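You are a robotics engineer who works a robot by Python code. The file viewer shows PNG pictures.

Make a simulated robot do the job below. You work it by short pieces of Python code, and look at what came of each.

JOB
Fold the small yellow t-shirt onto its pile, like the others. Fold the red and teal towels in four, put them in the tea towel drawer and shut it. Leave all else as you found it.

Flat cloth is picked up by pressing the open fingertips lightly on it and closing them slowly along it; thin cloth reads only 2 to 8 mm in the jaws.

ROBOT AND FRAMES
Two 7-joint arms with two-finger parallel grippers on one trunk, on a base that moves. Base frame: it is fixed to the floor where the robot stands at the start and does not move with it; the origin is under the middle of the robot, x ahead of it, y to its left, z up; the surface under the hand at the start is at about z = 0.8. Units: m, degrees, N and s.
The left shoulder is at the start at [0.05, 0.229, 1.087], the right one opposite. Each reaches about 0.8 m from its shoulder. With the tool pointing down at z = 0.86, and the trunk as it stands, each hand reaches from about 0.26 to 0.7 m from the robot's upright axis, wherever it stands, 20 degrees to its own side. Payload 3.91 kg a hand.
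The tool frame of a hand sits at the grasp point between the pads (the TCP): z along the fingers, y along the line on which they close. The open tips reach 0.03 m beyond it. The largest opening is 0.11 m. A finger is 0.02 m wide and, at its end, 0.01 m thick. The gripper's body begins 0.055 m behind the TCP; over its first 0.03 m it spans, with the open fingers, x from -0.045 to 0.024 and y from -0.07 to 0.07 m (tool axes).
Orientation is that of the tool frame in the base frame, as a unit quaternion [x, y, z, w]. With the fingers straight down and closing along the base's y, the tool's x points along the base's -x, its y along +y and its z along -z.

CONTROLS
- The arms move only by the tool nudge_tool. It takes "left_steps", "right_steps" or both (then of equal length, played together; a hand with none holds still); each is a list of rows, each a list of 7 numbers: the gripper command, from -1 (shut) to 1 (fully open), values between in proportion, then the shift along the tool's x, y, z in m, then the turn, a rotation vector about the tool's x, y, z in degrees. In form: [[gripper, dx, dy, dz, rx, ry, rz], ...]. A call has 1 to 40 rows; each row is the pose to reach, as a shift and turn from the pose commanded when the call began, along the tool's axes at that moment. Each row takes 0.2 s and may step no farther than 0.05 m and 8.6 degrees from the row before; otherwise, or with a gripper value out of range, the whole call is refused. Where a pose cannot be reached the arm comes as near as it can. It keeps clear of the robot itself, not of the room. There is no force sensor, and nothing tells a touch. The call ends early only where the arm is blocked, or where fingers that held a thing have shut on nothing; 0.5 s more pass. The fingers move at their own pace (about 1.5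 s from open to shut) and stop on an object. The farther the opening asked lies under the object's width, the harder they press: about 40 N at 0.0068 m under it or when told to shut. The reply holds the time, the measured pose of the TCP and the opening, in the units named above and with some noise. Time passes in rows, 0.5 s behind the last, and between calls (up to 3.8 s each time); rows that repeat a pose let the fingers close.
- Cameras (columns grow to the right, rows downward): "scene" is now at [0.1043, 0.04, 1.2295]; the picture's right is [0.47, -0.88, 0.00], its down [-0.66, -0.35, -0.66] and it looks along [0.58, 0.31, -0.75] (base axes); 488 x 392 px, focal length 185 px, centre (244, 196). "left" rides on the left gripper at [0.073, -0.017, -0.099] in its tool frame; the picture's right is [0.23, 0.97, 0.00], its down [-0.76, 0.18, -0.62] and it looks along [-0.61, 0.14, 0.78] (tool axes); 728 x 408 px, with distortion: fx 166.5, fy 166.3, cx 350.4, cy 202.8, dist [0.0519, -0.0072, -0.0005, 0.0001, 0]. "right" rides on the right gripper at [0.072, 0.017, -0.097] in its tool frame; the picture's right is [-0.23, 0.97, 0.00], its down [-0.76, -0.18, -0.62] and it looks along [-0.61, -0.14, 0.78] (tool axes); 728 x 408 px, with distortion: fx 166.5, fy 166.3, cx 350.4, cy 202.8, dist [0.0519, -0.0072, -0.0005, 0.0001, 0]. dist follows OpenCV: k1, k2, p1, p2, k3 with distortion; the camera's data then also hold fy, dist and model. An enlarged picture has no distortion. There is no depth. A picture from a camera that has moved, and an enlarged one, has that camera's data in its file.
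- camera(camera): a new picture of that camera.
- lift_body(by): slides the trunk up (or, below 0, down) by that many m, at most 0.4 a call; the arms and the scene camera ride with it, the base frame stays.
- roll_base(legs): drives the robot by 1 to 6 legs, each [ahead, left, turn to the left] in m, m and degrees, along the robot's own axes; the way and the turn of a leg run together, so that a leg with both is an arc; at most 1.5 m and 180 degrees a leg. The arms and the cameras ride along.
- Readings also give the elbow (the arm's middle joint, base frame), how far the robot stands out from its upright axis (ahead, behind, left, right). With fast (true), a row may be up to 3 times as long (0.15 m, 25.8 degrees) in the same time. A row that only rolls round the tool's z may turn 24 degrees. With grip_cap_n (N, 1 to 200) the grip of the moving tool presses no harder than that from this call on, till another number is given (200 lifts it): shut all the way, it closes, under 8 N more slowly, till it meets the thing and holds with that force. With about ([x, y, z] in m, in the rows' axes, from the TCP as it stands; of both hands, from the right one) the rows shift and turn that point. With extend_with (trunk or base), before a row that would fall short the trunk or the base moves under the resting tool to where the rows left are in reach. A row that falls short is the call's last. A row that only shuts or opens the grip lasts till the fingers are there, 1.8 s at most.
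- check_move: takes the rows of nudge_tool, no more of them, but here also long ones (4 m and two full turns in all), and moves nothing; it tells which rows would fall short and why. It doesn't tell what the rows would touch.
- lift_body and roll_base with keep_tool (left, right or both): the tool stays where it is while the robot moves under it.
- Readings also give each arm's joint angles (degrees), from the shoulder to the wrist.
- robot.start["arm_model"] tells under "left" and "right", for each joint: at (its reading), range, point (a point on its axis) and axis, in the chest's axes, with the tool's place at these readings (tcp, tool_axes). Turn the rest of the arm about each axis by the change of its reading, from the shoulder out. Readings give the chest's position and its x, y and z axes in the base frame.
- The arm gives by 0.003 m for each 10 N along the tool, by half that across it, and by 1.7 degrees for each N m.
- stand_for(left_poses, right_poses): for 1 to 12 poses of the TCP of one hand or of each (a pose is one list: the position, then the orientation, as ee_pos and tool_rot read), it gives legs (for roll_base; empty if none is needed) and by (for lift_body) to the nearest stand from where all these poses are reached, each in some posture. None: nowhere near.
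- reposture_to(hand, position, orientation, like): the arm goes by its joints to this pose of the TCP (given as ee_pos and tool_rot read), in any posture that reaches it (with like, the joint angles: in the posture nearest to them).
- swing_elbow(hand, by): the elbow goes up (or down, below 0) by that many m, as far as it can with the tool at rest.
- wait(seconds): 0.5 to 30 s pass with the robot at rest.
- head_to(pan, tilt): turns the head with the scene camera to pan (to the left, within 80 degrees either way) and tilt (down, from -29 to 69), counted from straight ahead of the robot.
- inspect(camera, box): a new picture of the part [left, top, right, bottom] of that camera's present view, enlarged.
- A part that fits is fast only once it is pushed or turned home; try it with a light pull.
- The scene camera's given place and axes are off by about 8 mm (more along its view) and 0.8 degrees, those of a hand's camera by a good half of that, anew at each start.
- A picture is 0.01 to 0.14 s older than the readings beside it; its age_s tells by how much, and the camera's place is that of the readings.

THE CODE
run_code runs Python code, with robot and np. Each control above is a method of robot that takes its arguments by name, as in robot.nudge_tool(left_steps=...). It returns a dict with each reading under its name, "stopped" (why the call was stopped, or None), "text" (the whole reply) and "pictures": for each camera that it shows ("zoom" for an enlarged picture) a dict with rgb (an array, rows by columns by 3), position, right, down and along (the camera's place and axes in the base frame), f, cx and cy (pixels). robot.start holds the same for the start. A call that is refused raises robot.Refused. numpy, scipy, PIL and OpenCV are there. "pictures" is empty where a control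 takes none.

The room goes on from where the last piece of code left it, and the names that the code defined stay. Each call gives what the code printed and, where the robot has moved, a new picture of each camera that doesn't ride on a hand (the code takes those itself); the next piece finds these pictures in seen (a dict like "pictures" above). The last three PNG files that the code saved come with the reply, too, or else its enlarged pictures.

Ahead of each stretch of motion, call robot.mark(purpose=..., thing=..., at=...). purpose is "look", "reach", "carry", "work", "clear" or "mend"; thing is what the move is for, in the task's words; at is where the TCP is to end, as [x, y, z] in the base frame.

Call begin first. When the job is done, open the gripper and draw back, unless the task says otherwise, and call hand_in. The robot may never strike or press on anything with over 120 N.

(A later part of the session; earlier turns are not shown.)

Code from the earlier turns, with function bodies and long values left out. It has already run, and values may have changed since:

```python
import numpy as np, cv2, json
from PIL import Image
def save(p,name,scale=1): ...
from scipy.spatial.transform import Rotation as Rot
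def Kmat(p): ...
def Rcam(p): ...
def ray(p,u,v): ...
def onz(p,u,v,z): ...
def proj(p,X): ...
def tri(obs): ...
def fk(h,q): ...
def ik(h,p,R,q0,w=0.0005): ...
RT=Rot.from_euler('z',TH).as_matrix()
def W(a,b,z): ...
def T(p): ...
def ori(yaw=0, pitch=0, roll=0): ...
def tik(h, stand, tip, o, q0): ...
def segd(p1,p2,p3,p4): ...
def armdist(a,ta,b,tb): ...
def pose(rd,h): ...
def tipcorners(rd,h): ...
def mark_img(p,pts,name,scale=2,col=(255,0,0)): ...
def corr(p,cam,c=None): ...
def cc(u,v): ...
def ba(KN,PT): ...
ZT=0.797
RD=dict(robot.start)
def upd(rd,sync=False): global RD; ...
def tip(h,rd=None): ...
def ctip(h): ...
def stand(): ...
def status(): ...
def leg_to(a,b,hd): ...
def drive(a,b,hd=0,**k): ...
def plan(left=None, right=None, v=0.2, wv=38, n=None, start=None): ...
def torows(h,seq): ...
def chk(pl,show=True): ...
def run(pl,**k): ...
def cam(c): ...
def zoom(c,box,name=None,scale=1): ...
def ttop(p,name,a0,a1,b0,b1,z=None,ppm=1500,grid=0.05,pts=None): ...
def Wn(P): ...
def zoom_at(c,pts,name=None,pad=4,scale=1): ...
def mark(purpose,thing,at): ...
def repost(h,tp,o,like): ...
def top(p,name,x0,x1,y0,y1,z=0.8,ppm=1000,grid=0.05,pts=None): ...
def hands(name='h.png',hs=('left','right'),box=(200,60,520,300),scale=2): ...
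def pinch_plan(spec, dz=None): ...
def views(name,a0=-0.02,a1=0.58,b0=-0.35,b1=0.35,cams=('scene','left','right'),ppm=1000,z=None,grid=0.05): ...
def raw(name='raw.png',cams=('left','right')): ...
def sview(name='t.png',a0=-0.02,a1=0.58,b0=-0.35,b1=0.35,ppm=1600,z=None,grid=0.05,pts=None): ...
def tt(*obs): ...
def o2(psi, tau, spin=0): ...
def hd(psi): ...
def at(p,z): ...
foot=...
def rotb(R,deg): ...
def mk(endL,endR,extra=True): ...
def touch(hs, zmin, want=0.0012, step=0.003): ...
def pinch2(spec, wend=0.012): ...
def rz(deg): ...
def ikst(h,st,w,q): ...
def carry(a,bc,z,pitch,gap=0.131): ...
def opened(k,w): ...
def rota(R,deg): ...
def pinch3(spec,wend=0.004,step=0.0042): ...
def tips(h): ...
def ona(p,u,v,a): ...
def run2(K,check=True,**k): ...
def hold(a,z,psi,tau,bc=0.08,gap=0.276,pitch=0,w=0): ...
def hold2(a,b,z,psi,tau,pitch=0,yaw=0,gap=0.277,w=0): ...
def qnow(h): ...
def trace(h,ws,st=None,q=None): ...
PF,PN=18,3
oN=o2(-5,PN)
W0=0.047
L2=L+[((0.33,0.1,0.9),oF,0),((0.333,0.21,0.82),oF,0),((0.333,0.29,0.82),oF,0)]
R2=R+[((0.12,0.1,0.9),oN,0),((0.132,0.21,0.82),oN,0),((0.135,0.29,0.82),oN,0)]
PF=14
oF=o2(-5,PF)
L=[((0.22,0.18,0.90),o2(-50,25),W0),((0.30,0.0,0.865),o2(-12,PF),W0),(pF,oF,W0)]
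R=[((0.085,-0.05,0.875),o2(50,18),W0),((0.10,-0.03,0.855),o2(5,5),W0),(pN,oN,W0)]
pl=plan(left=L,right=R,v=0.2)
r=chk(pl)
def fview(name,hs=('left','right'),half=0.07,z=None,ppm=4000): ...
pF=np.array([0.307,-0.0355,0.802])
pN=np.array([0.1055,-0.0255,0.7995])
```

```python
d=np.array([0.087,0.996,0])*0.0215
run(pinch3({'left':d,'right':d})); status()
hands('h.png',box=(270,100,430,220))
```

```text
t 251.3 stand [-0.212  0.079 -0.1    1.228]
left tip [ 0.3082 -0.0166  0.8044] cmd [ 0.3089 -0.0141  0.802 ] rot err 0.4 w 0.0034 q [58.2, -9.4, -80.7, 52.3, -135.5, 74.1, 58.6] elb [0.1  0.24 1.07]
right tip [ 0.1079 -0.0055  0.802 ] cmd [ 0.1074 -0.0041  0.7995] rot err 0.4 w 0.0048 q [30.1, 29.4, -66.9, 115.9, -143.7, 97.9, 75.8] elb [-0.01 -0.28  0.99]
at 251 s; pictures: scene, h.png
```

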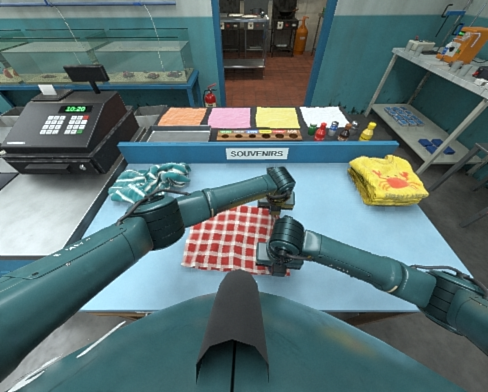

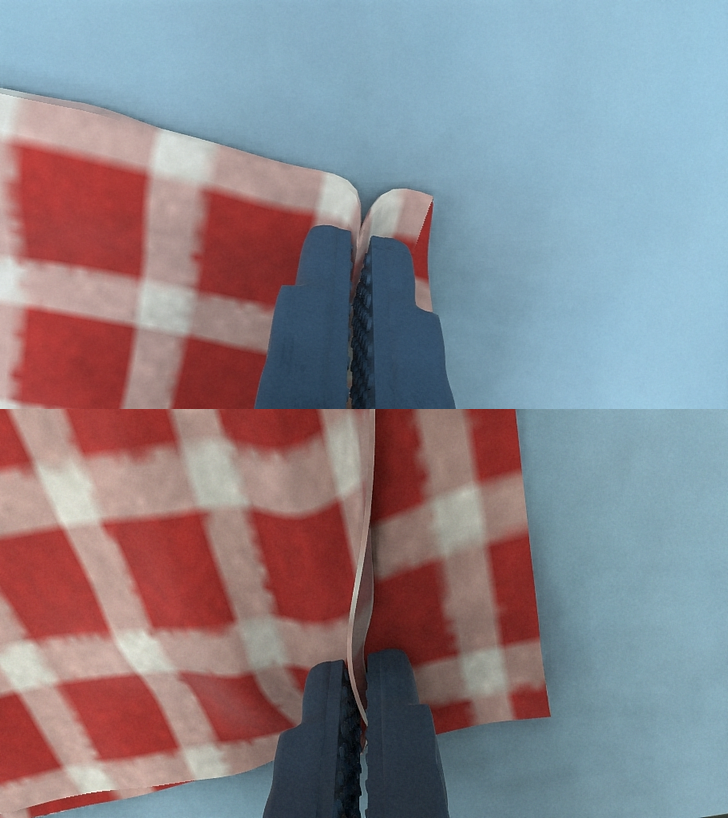

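```python
def rolla(R,deg): return RT@Rot.from_euler('x',deg,degrees=True).as_matrix()@RT.T@R
mark('mend','red towel, take both layers at the near corner',(0.106,-0.025,0.80))
db=np.array([0.087,0.996,0]); Pi=np.array([0.1075,0.001,0])
def npose(w,z,dh=0.0015):
    t=np.degrees(np.arcsin(dh/(w+0.01))); c=Pi-db*w/2; c[2]=z
    return (c,rolla(oN,t),w)
W1=0.049
K=[(npose(0.02,0.8035)[0],oN,0.02),(npose(W1,0.8045)[0],oN,W1),(npose(W1,0.8045)[0],npose(W1,0)[1],W1),npose(W1,0.798)]
run(plan(right=K,n=[2,3,1,2])); status()
fview('f.png',hs=('right',))
hands('h.png',hs=('right',),box=(270,100,430,220))
```

```text
t 253.2 stand [-0.212  0.079 -0.1    1.228]
left tip [ 0.3086 -0.016   0.8044] cmd [ 0.3089 -0.0141  0.802 ] rot err 0.4 w 0.0032 q [58.3, -9.4, -80.7, 52.1, -135.6, 74.0, 58.6] elb [0.1  0.24 1.07]
right tip [ 0.1043 -0.0235  0.8014] cmd [ 0.1054 -0.0234  0.798 ] rot err 0.2 w 0.0493 q [28.8, 33.5, -65.5, 118.1, -142.4, 95.5, 74.5] elb [-0.02 -0.3   1.  ]
at 253 s; pictures: scene, _f.png, f.png, h.png
```

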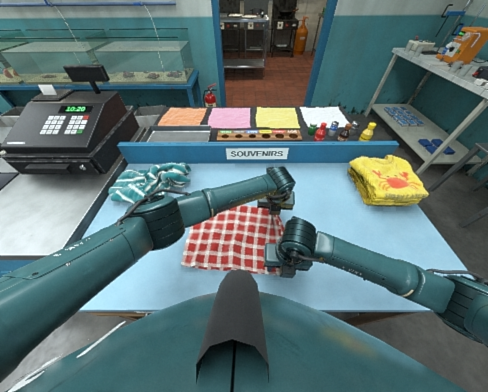

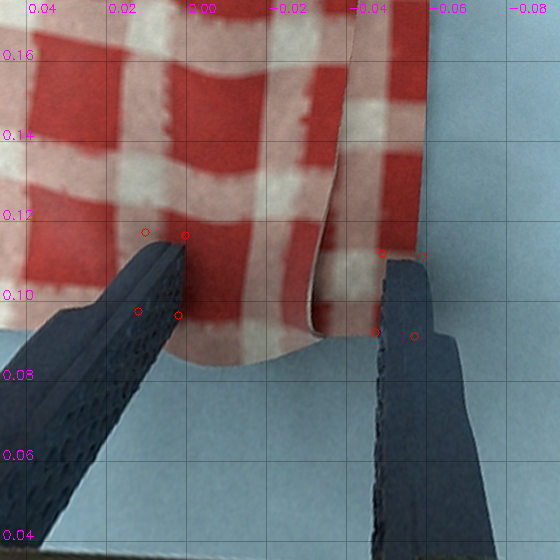

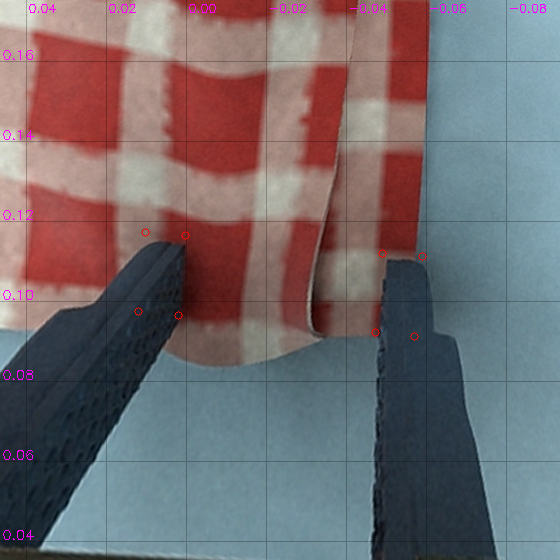

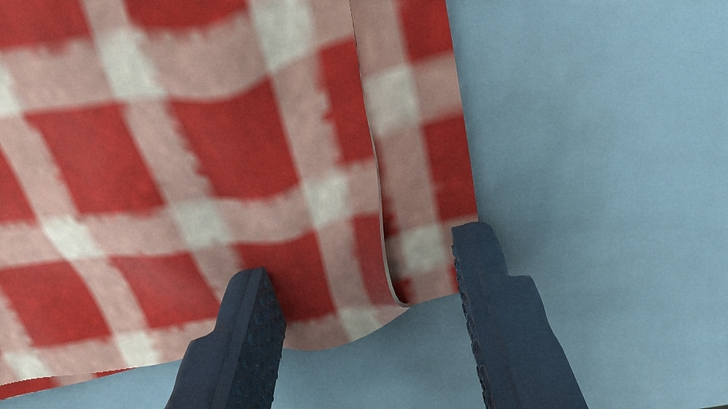

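```python
mark('reach','red towel, near corner, both layers',(0.107,0.0,0.80))
ws=[0.045,0.041,0.037,0.033]
run(plan(right=[npose(w,0.798,0.0017) for w in ws],n=[1]*4)); status()
hands('h.png',hs=('right',),box=(270,100,430,220))
```

```text
t 254.3 stand [-0.212  0.079 -0.1    1.228]
left tip [ 0.3086 -0.016   0.8044] cmd [ 0.3089 -0.0141  0.802 ] rot err 0.4 w 0.0032 q [58.3, -9.4, -80.7, 52.2, -135.6, 74.1, 58.6] elb [0.1  0.24 1.07]
right tip [ 0.1053 -0.0175  0.8015] cmd [ 0.1061 -0.0154  0.798 ] rot err 0.8 w 0.0319 q [29.0, 32.5, -65.7, 117.6, -142.6, 95.7, 74.7] elb [-0.02 -0.3   0.99]
at 254 s; pictures: scene, h.png
```

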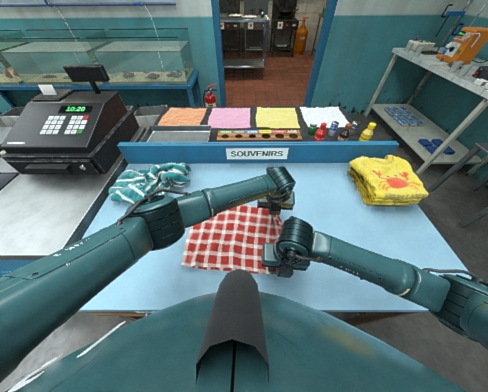

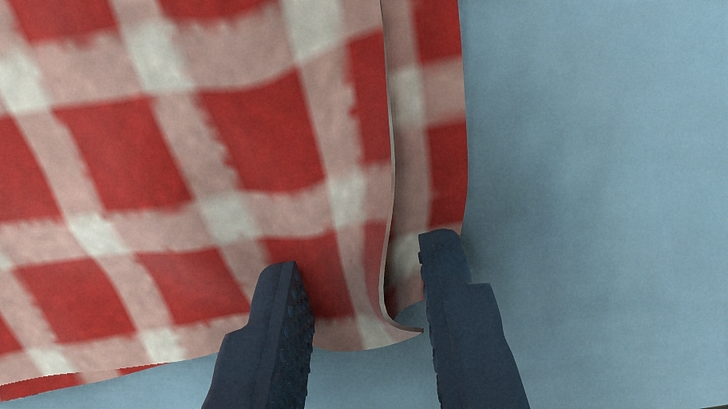

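```python
ws=[0.029,0.025,0.021,0.017,0.0125]
K=[npose(w,0.7985,0.0015) for w in ws]
last=(npose(0.004,0.799)[0],K[-1][1],0.0)
run(plan(right=K+[last,last,last],n=[1]*8)); status()
hands('h.png',hs=('right',),box=(270,100,430,220))
```

```text
t 256.0 stand [-0.212  0.079 -0.1    1.228]
left tip [ 0.3086 -0.016   0.8044] cmd [ 0.3089 -0.0141  0.802 ] rot err 0.4 w 0.0032 q [58.3, -9.3, -80.7, 52.2, -135.6, 74.1, 58.6] elb [0.1  0.24 1.07]
right tip [ 0.107  -0.0023  0.8017] cmd [ 0.1073 -0.001   0.799 ] rot err 0.2 w 0.0038 q [28.8, 31.1, -65.4, 116.8, -142.4, 94.1, 74.7] elb [-0.02 -0.29  0.99]
at 256 s; pictures: scene, h.png
```

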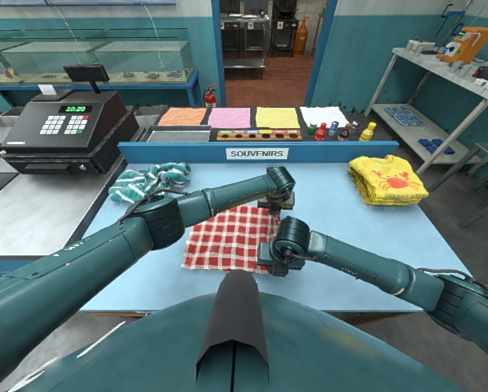

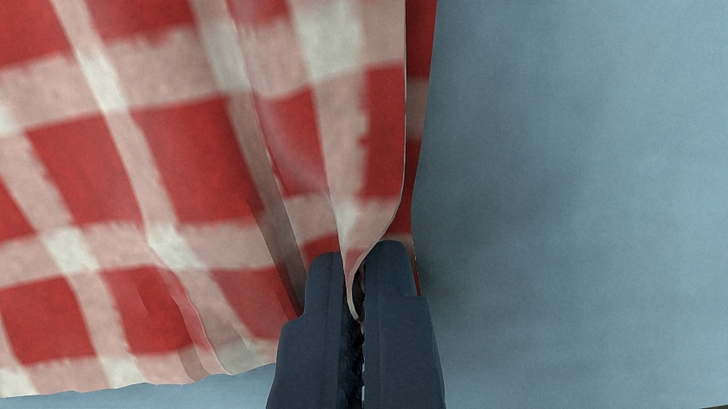

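```python
mark('work','red towel, second fold',(0.127,0.21,0.815))
def fp(s,h,roll=0,w=0,s0=(0.1073,-0.001),s1=(0.127,0.21),f0=(0.3089,-0.014),f1=(0.329,0.21)):
    n=np.array(s0)+(np.array(s1)-s0)*s; f=np.array(f0)+(np.array(f1)-f0)*s
    return ((f[0],f[1],0.804+h),rolla(oF,roll),w),((n[0],n[1],0.802+h),rolla(oN,roll),w)
K=[fp(0.12,0.05,3),fp(0.41,0.094,0),fp(0.67,0.082,-4),fp(0.88,0.042,-6)]
run2(K,v=0.1); status()
raw()
p=cam('scene'); save(p,'s.png',2)
```

```text
14 rows: every row is in reach
t 259.3 stand [-0.212  0.079 -0.1    1.228]
left tip [0.3268 0.1835 0.8466] cmd [0.3266 0.1831 0.846 ] rot err 0.2 w 0.0032 q [56.2, 27.8, -71.5, 85.2, -126.6, 74.6, 49.4] elb [0.08 0.44 1.08]
right tip [0.1236 0.1845 0.8437] cmd [0.1246 0.1847 0.844 ] rot err 0.1 w 0.0036 q [59.2, -6.7, -90.5, 84.7, -123.6, 96.7, 96.1] elb [ 0.1  -0.09  1.07]
at 259 s; pictures: scene, raw.png, s.png
```

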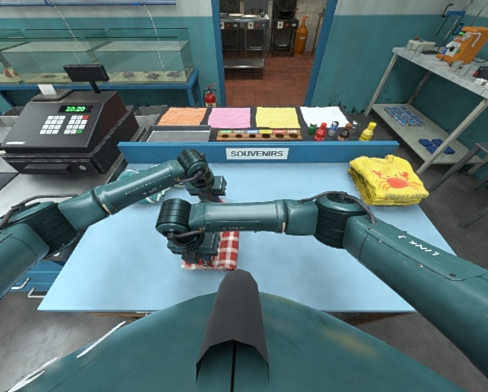

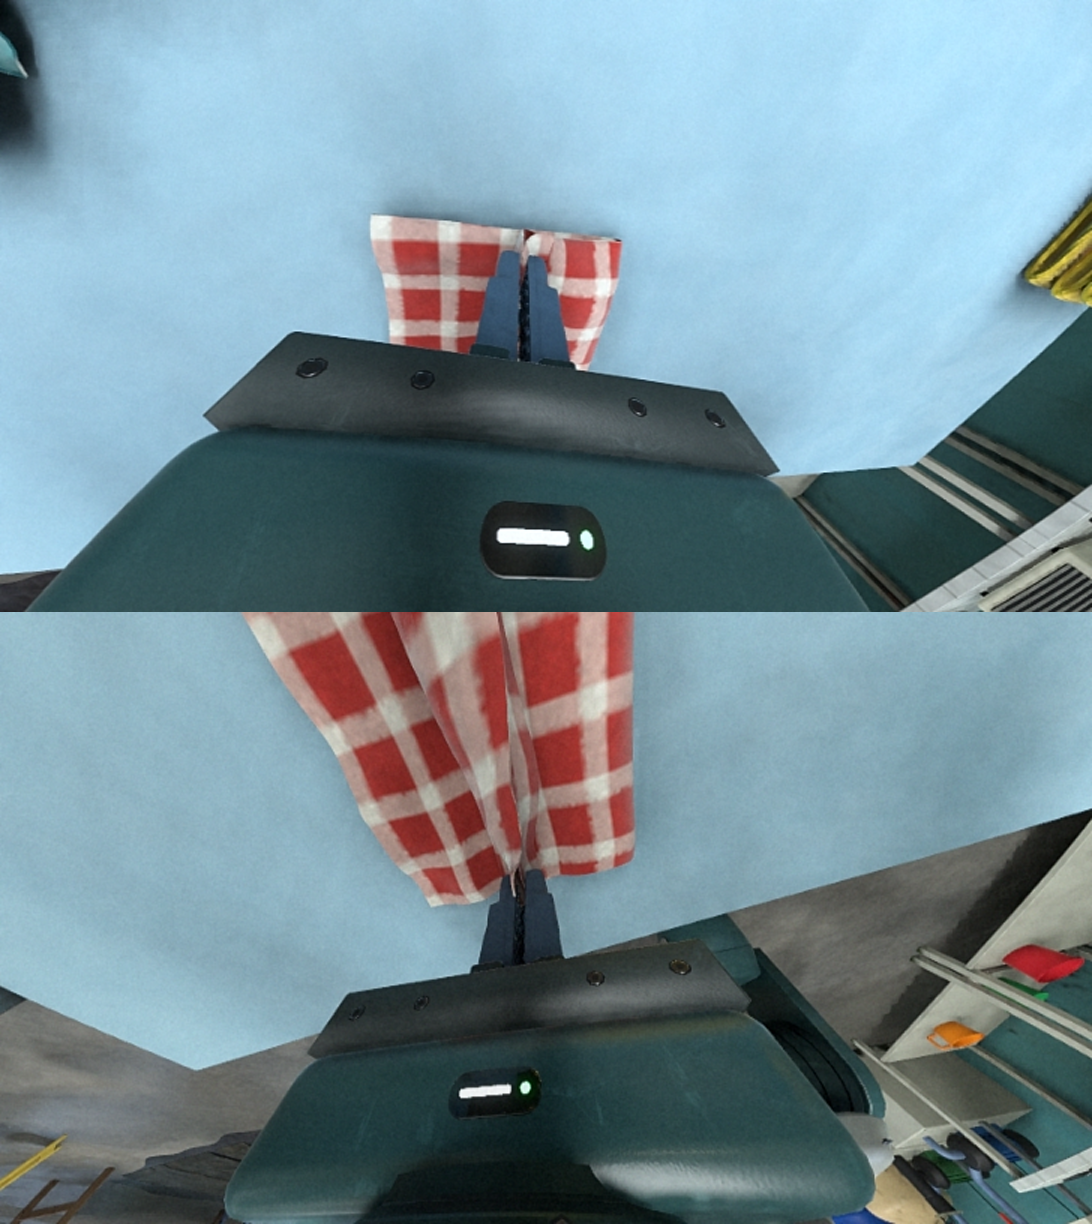

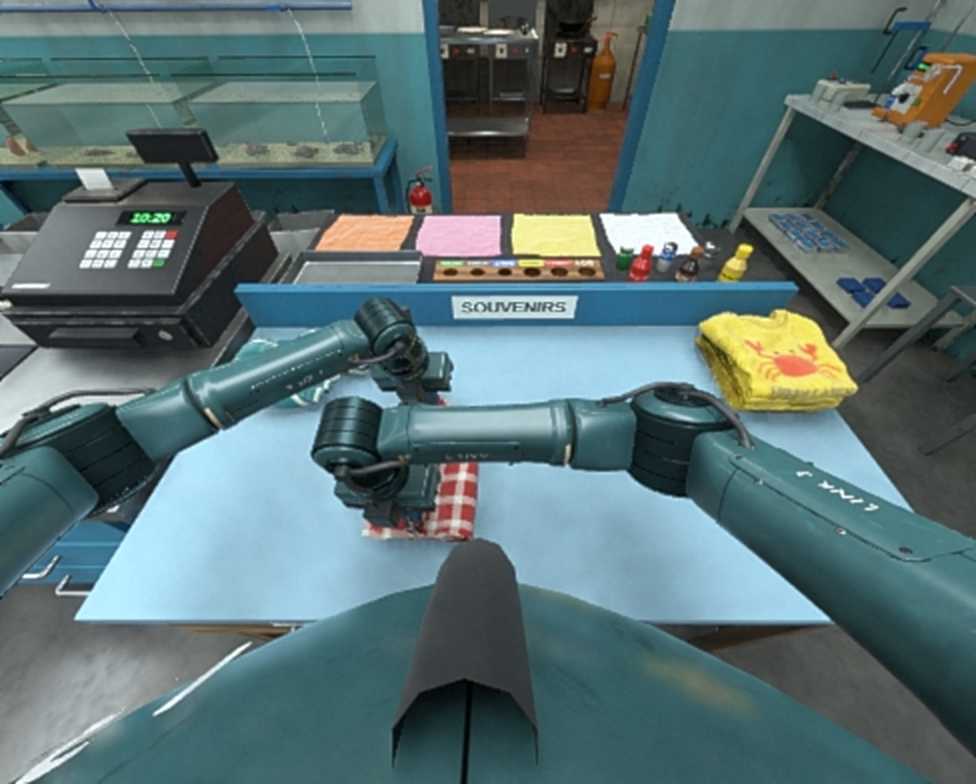

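```python
fview('f.png',half=0.11,ppm=2800,z=0.805)
hands('h.png',box=(230,20,470,220))
```

```text
Traceback (most recent call last):
  File "code109", line 1, in <module>
    fview('f.png',half=0.11,ppm=2800,z=0.805)
    ~~~~~^^^^^^^^^^^^^^^^^^^^^^^^^^^^^^^^^^^^
  File "code102", line 17, in fview
    Image.fromarray(np.hstack(ims)).save(name)
                    ~~~~~~~~~^^^^^
ValueError: all the input array dimensions except for the concatenation axis must match exactly, but along dimension 0, the array at index 0 has size 615 and the array at index 1 has size 616
at 259 s; pictures: _f.png
```

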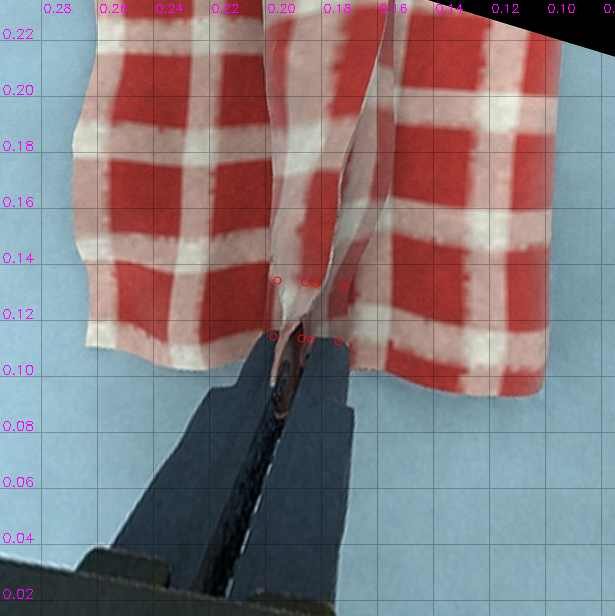

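```python
def fview(name,hs=('left','right'),half=0.07,z=None,ppm=4000,off=(0,0)):
    ims=[]
    for h in hs:
        c=ctip(h)+np.r_[off,0]; zz=ZT+0.004 if z is None else z
        pts=[(c[0]+i*half,c[1]+j*half,zz) for i in(-1,1) for j in(-1,1)]
        p=zoom_at(h,pts,pad=2)
        ttop(p,name,c[0]-half,c[0]+half,c[1]-half,c[1]+half,z=zz,ppm=ppm,grid=0.02,pts=foot(h,zz)); ims.append(np.array(Image.open(name).convert('RGB')))
    m=min(i.shape[0] for i in ims)
    Image.fromarray(np.hstack([i[:m] for i in ims])).save(name)
fview('f.png',half=0.11,ppm=2800,z=0.805)
hands('h.png',box=(230,20,470,220))
```

```text
at 259 s; pictures: f.png, h.png
```

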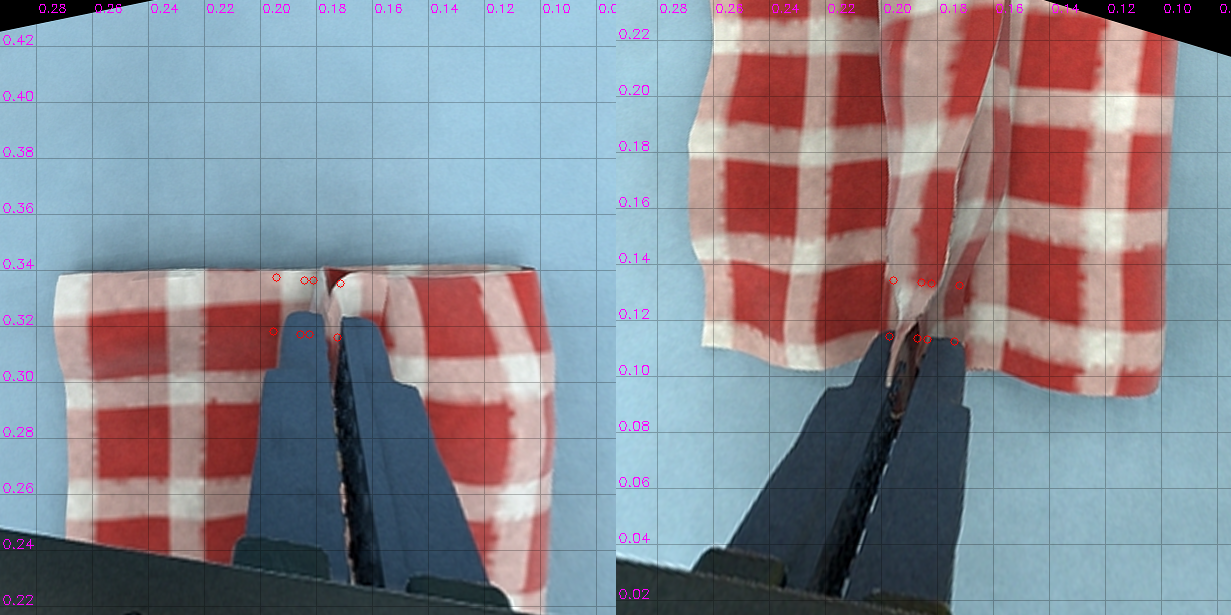

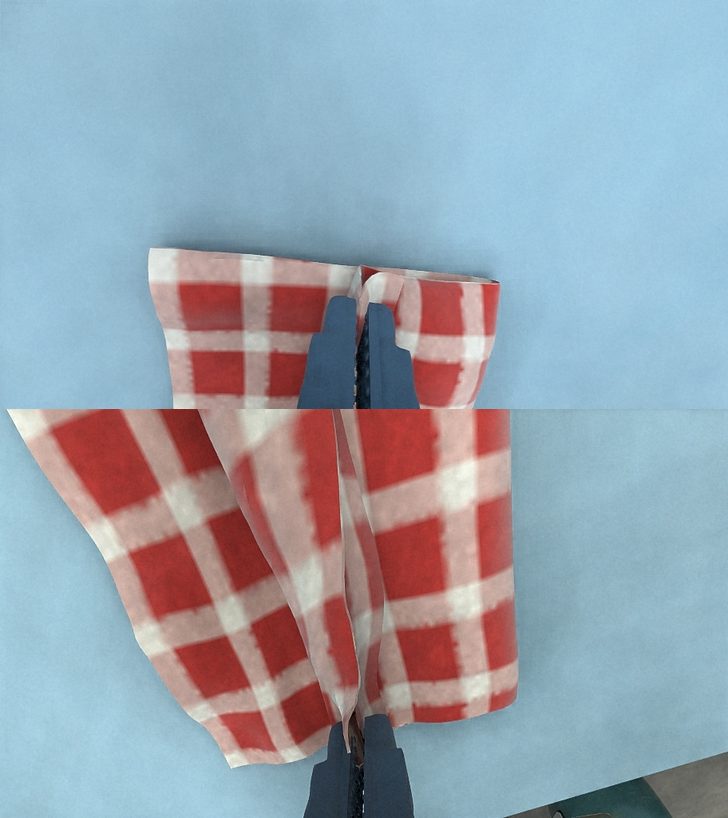

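```python
def rk(bn,bf,zn,zf,roll,w,an=0.128,af=0.327):
    # b,z of the trailing (right) finger's inner tip edge
    c,s=np.cos(np.radians(roll)),np.sin(np.radians(roll))
    return ((af+(bf-0.21)*0.02,bf+c*w/2,zf+s*w/2+0.0025),rolla(oF,roll),w),((an+(bn-0.21)*0.06,bn+c*w/2,zn+s*w/2),rolla(oN,roll),w)
K=[rk(0.207,0.207,0.817,0.818,0,0.0),rk(0.205,0.205,0.813,0.815,4,0.03),rk(0.225,0.225,0.811,0.813,9,0.045),rk(0.272,0.272,0.810,0.812,14,0.045),rk(0.275,0.275,0.86,0.86,20,0.04)]
pl=plan(left=[x[0] for x in K],right=[x[1] for x in K],n=[3,3,2,4,3]); r=chk(pl)
```

```text
15 rows: every row is in reach
at 259 s; pictures: scene
```

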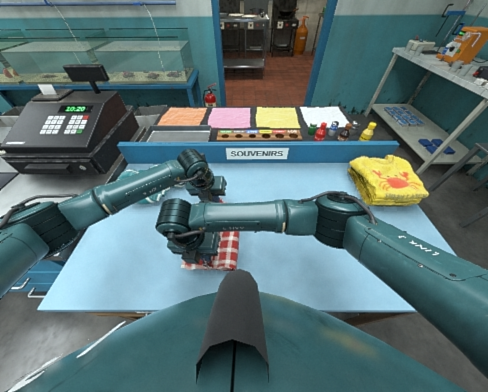

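```python
run(plan(left=[x[0] for x in K[:3]],right=[x[1] for x in K[:3]],n=[3,3,2])); status()
hands('h.png',box=(230,20,470,220))
```

```text
t 261.4 stand [-0.212  0.079 -0.1    1.228]
left tip [0.3272 0.2476 0.8191] cmd [0.3273 0.2472 0.819 ] rot err 0.3 w 0.0451 q [57.3, 28.8, -77.4, 82.4, -133.4, 80.0, 48.3] elb [0.08 0.44 1.08]
right tip [0.128  0.2469 0.8137] cmd [0.1289 0.2472 0.8145] rot err 0.1 w 0.0454 q [54.2, -8.0, -89.6, 79.1, -128.5, 79.8, 92.8] elb [ 0.09 -0.09  1.05]
at 262 s; pictures: scene, h.png
```

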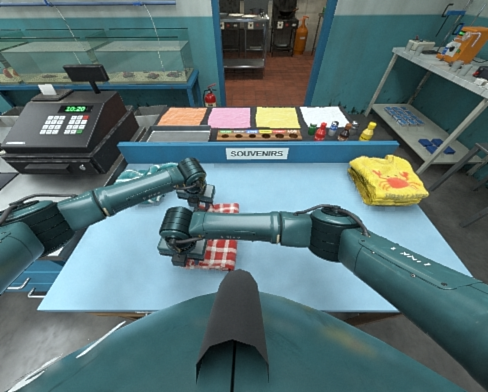

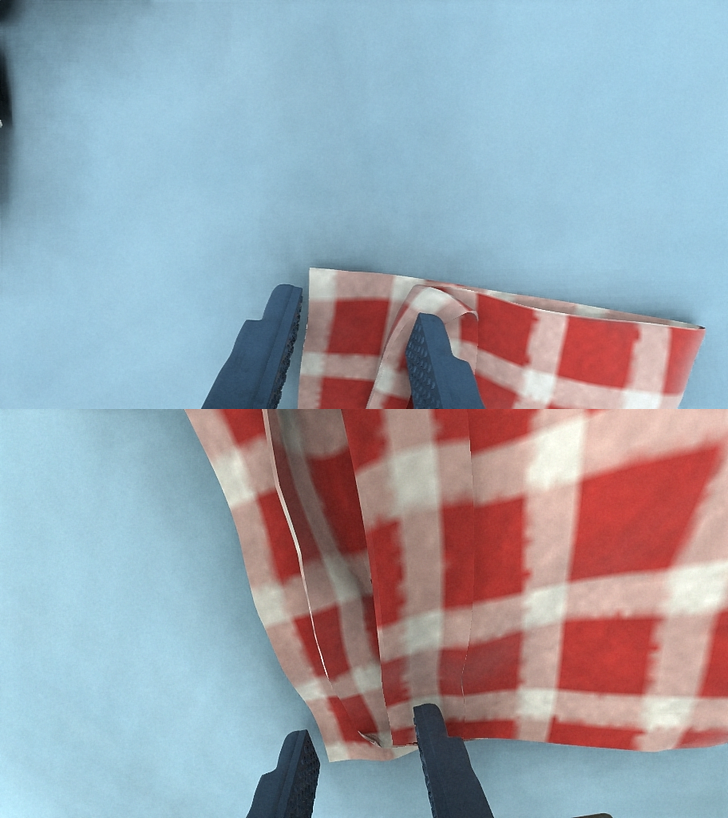

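```python
K=[rk(0.232,0.232,0.8085,0.8105,10,0.045),rk(0.272,0.272,0.8075,0.810,14,0.045)]
run(plan(left=[x[0] for x in K],right=[x[1] for x in K],n=[1,4])); status()
hands('h.png',box=(230,20,470,220))
```

```text
t 263.3 stand [-0.212  0.079 -0.1    1.228]
left tip [0.3283 0.2939 0.8182] cmd [0.3282 0.2938 0.8179] rot err 0.3 w 0.0451 q [57.8, 32.6, -78.7, 83.0, -134.9, 81.1, 46.1] elb [0.07 0.46 1.09]
right tip [0.1307 0.2929 0.8131] cmd [0.1317 0.2938 0.8129] rot err 0.3 w 0.0454 q [53.1, -13.7, -88.5, 70.8, -128.9, 74.2, 90.5] elb [ 0.08 -0.06  1.05]
at 263 s; pictures: scene, h.png
```

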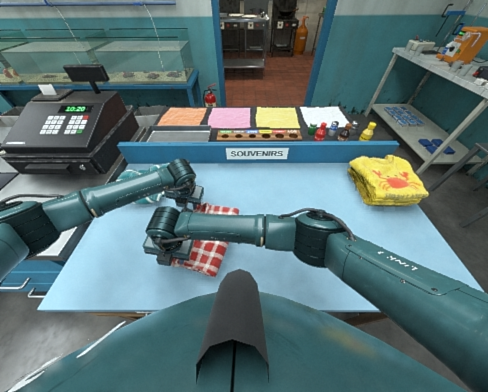

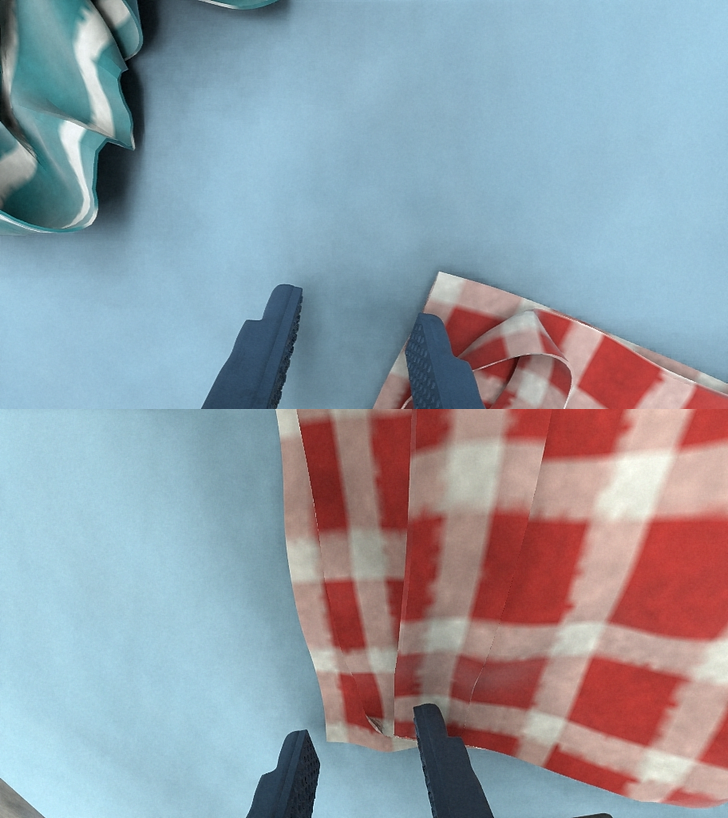

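```python
mark('mend','red towel, flatten the turned-back edge',(0.13,0.23,0.81))
oF2=o2(-15,10); oN2=o2(-15,3)
L=[((0.328,0.29,0.845),rolla(oF,10),0.035),((0.31,0.21,0.86),oF2,0.02)]
R=[((0.132,0.29,0.84),rolla(oN,10),0.035),((0.125,0.235,0.855),oN2,0.02)]
pl=plan(left=L,right=R,v=0.12); r=chk(pl)
if 'every row' in r['text']: run(pl)
status()
fview('f.png',half=0.11,ppm=2800,z=0.808)
raw()
```

```text
6 rows: every row is in reach
t 265.0 stand [-0.212  0.079 -0.1    1.228]
left tip [0.3107 0.2097 0.8601] cmd [0.31 0.21 0.86] rot err 0.3 w 0.0202 q [59.5, 30.2, -73.5, 87.4, -122.2, 81.4, 39.0] elb [0.08 0.45 1.09]
right tip [0.1242 0.2346 0.8539] cmd [0.125 0.235 0.855] rot err 0.2 w 0.0204 q [58.0, -12.3, -87.4, 78.8, -125.4, 93.7, 104.4] elb [ 0.09 -0.06  1.07]
at 265 s; pictures: scene, f.png, raw.png
```

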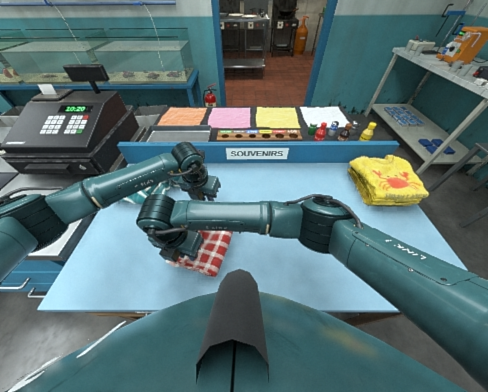

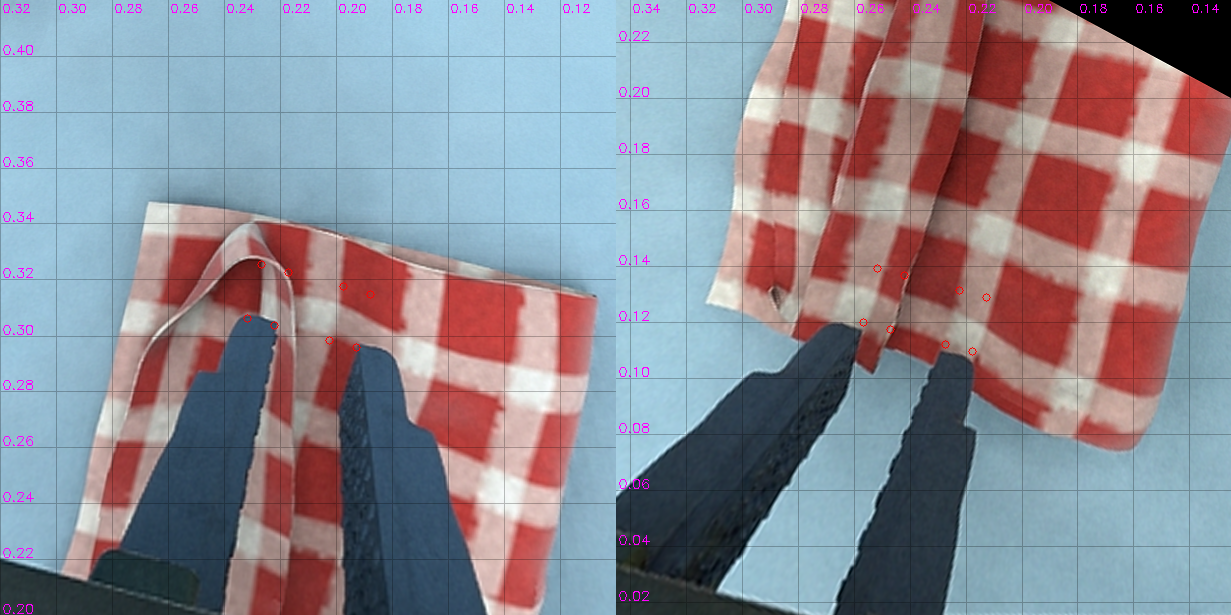

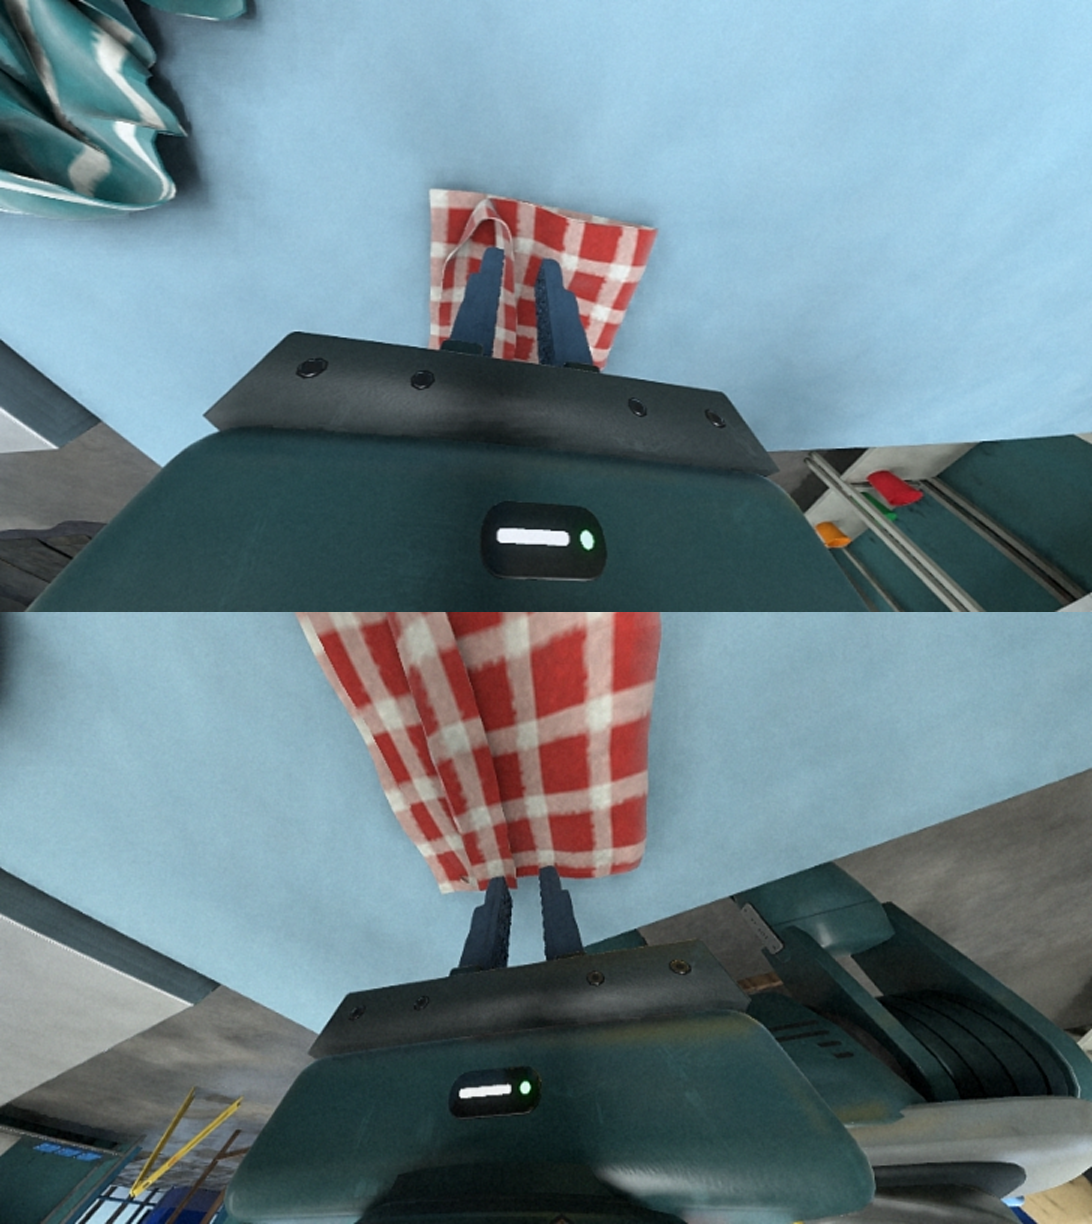

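```python
YW=-13
def spread(P,o,w,z,dh=0.0025,yaw=YW):
    # P: inner tip edge of the pinning (right) finger
    d=np.array([-np.sin(np.radians(yaw)),np.cos(np.radians(yaw)),0]); t=np.degrees(np.arcsin(dh/(w+0.01)))
    R=rz(yaw)@rolla(rz(-yaw)@o,t); c=np.array([P[0],P[1],z+dh/2])+d*w/2
    return (c,R,w)
oF2=o2(YW,10); oN2=o2(YW,3)
PFp=(0.293,0.189); PNp=(0.131,0.212)
ws=[0.013,0.013]+list(np.linspace(0.02,0.076,9))
L=[spread(PFp,oF2,w,z+0.0017) for w,z in zip(ws,[0.825]+[0.8025]*10)]
R=[spread(PNp,oN2,w,z+0.0005) for w,z in zip(ws,[0.825]+[0.8025]*10)]
pl=plan(left=L[:2],right=R[:2],n=[3,3]); r=chk(pl); run(pl); status()
hands('h.png',box=(230,20,470,220))
```

```text
6 rows: every row is in reach
t 266.6 stand [-0.212  0.079 -0.1    1.228]
left tip [0.2946 0.195  0.8065] cmd [0.2945 0.1953 0.8054] rot err 0.1 w 0.013 q [55.9, 25.0, -79.0, 84.3, -131.6, 80.3, 46.4] elb [0.08 0.42 1.07]
right tip [0.1313 0.2177 0.8049] cmd [0.1325 0.2183 0.8042] rot err 0.1 w 0.0134 q [53.5, -4.9, -90.2, 82.1, -130.5, 82.5, 101.2] elb [ 0.09 -0.1   1.04]
at 267 s; pictures: scene, h.png
```

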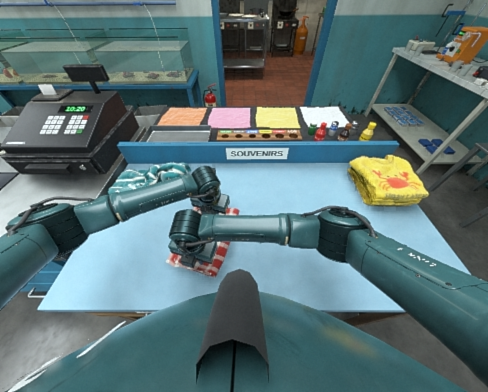

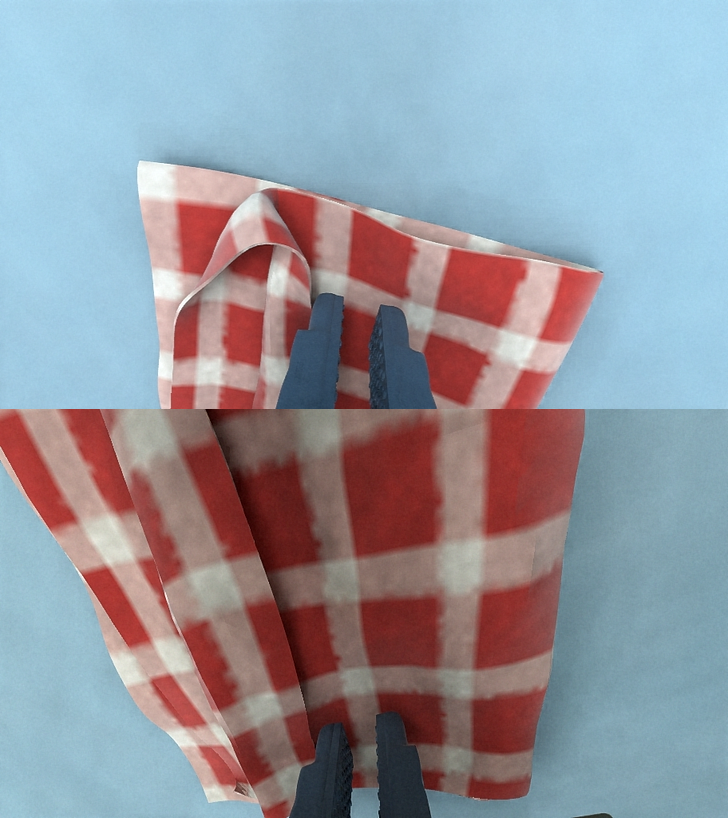

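```python
L=[spread(PFp,oF2,w,0.8037) for w in ws[2:]]
R=[spread(PNp,oN2,w,0.8025) for w in ws[2:]]
run(plan(left=L,right=R,n=[1]*9)); status()
hands('h.png',box=(230,20,470,220))
```

```text
t 268.8 stand [-0.212  0.079 -0.1    1.228]
left tip [0.3017 0.2254 0.8062] cmd [0.3015 0.226  0.8049] rot err 0.1 w 0.0764 q [54.9, 30.7, -76.2, 84.9, -127.2, 75.7, 41.0] elb [0.07 0.45 1.07]
right tip [0.1387 0.2489 0.8045] cmd [0.1395 0.249  0.8038] rot err 0.3 w 0.0758 q [54.8, -14.8, -90.2, 68.1, -127.9, 84.7, 97.4] elb [ 0.08 -0.05  1.06]
at 269 s; pictures: scene, h.png
```

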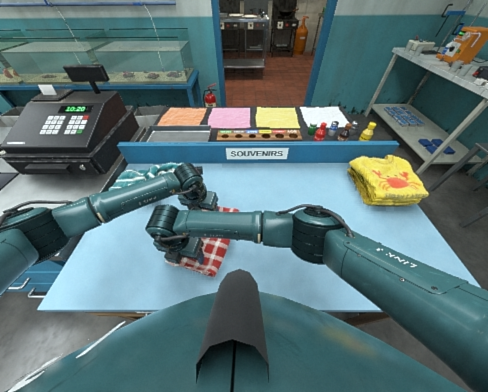

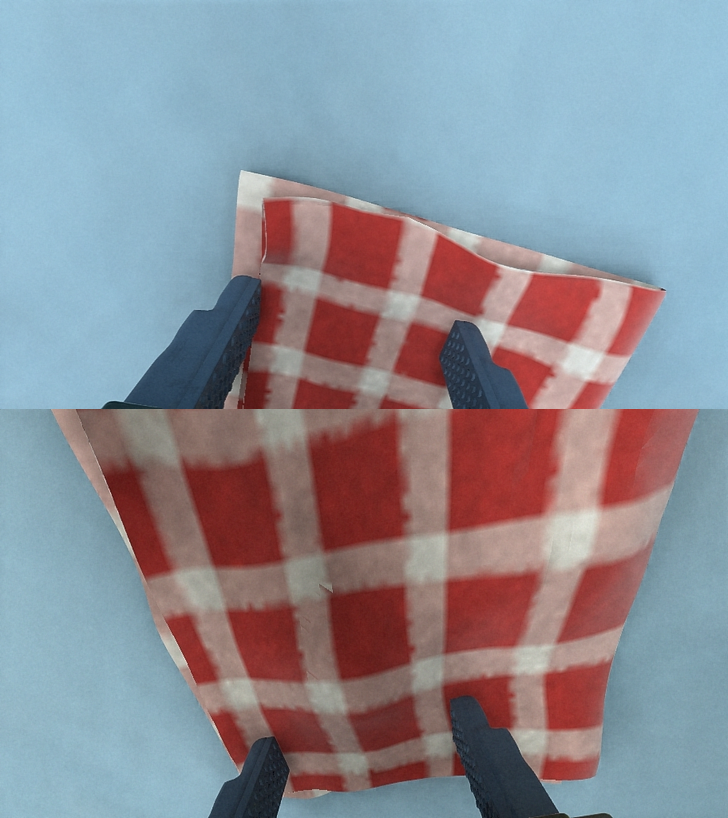

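```python
mark('clear','red towel, folded in four',(0.37,0.29,0.94))
L=[((0.302,0.226,0.845),oF2,0.07),((0.37,0.29,0.94),o2(-5,20),0.05)]
R=[((0.14,0.247,0.845),oN2,0.07),((0.15,-0.02,0.96),o2(45,25),0.04)]
pl=plan(left=L,right=R,v=[0.12,0.25]); r=chk(pl)
if 'every row' in r['text']: run(pl)
status()
ps=sview('t.png',a0=0.03,a1=0.42,b0=0.0,b1=0.4,ppm=2000,z=0.81)
tealpts=[(a,b,z) for a in(0.33,0.6) for b in(0.28,0.63) for z in(0.8,0.86)]
zs=zoom_at('scene',tealpts,'z.png',scale=2)
zl=zoom_at('left',tealpts,'zl.png',scale=1.5)
```

```text
12 rows: every row is in reach
t 272.3 stand [-0.212  0.079 -0.1    1.227]
left tip [0.3708 0.2902 0.9402] cmd [0.37 0.29 0.94] rot err 0.2 w 0.0493 q [65.3, 39.9, -68.3, 89.1, -121.6, 79.3, 40.3] elb [0.07 0.49 1.13]
right tip [ 0.1502 -0.0202  0.9594] cmd [ 0.15 -0.02  0.96] rot err 0.2 w 0.0399 q [71.1, 52.7, -86.6, 137.1, -122.8, 71.2, 41.9] elb [ 0.03 -0.38  1.16]
at 272 s; pictures: scene, t.png, z.png, zl.png
```

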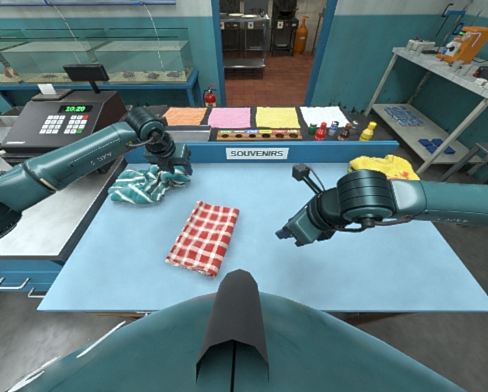

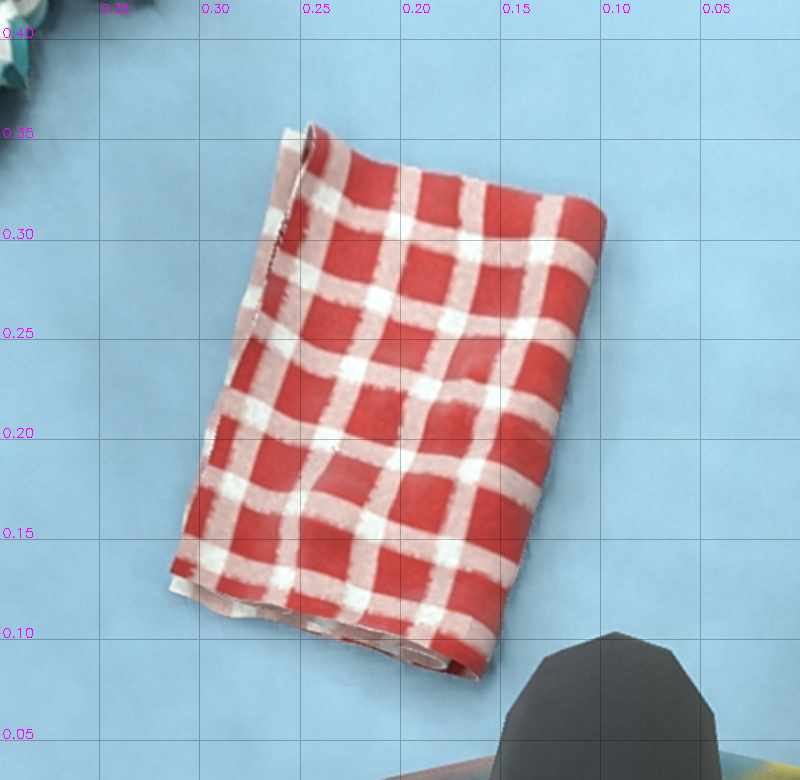

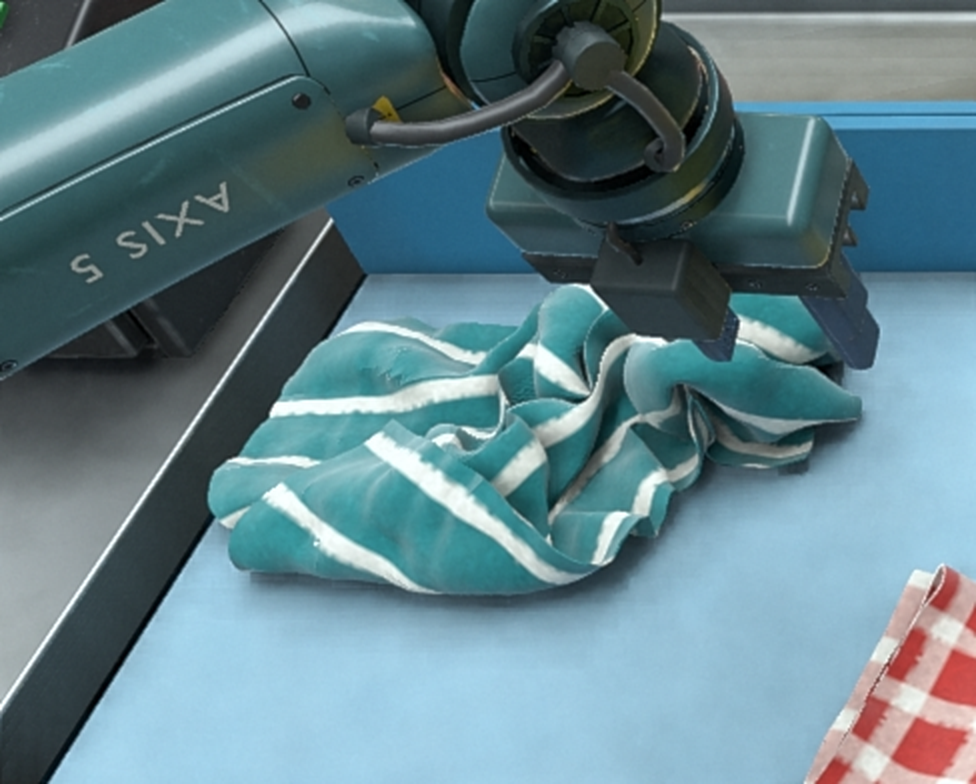

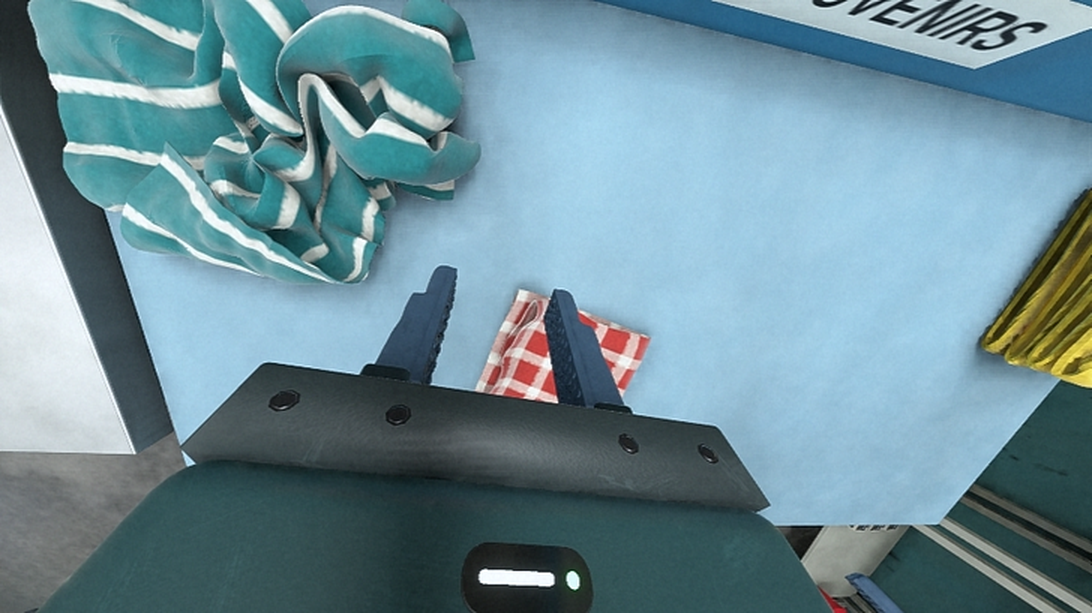

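```python
P1=[(a,b,z) for a in(0.35,0.47) for b in(0.43,0.58) for z in(0.81,0.85)]
zs=zoom_at('scene',P1,'z.png',scale=2,pad=1)
zl=zoom_at('left',P1,'zl.png',scale=1.5,pad=1)
P2=[(a,b,z) for a in(0.42,0.58) for b in(0.29,0.42) for z in(0.81,0.85)]
zl2=zoom_at('left',P2,'zl2.png',scale=1.5,pad=1)
```

```text
at 272 s; pictures: z.png, zl.png, zl2.png
```

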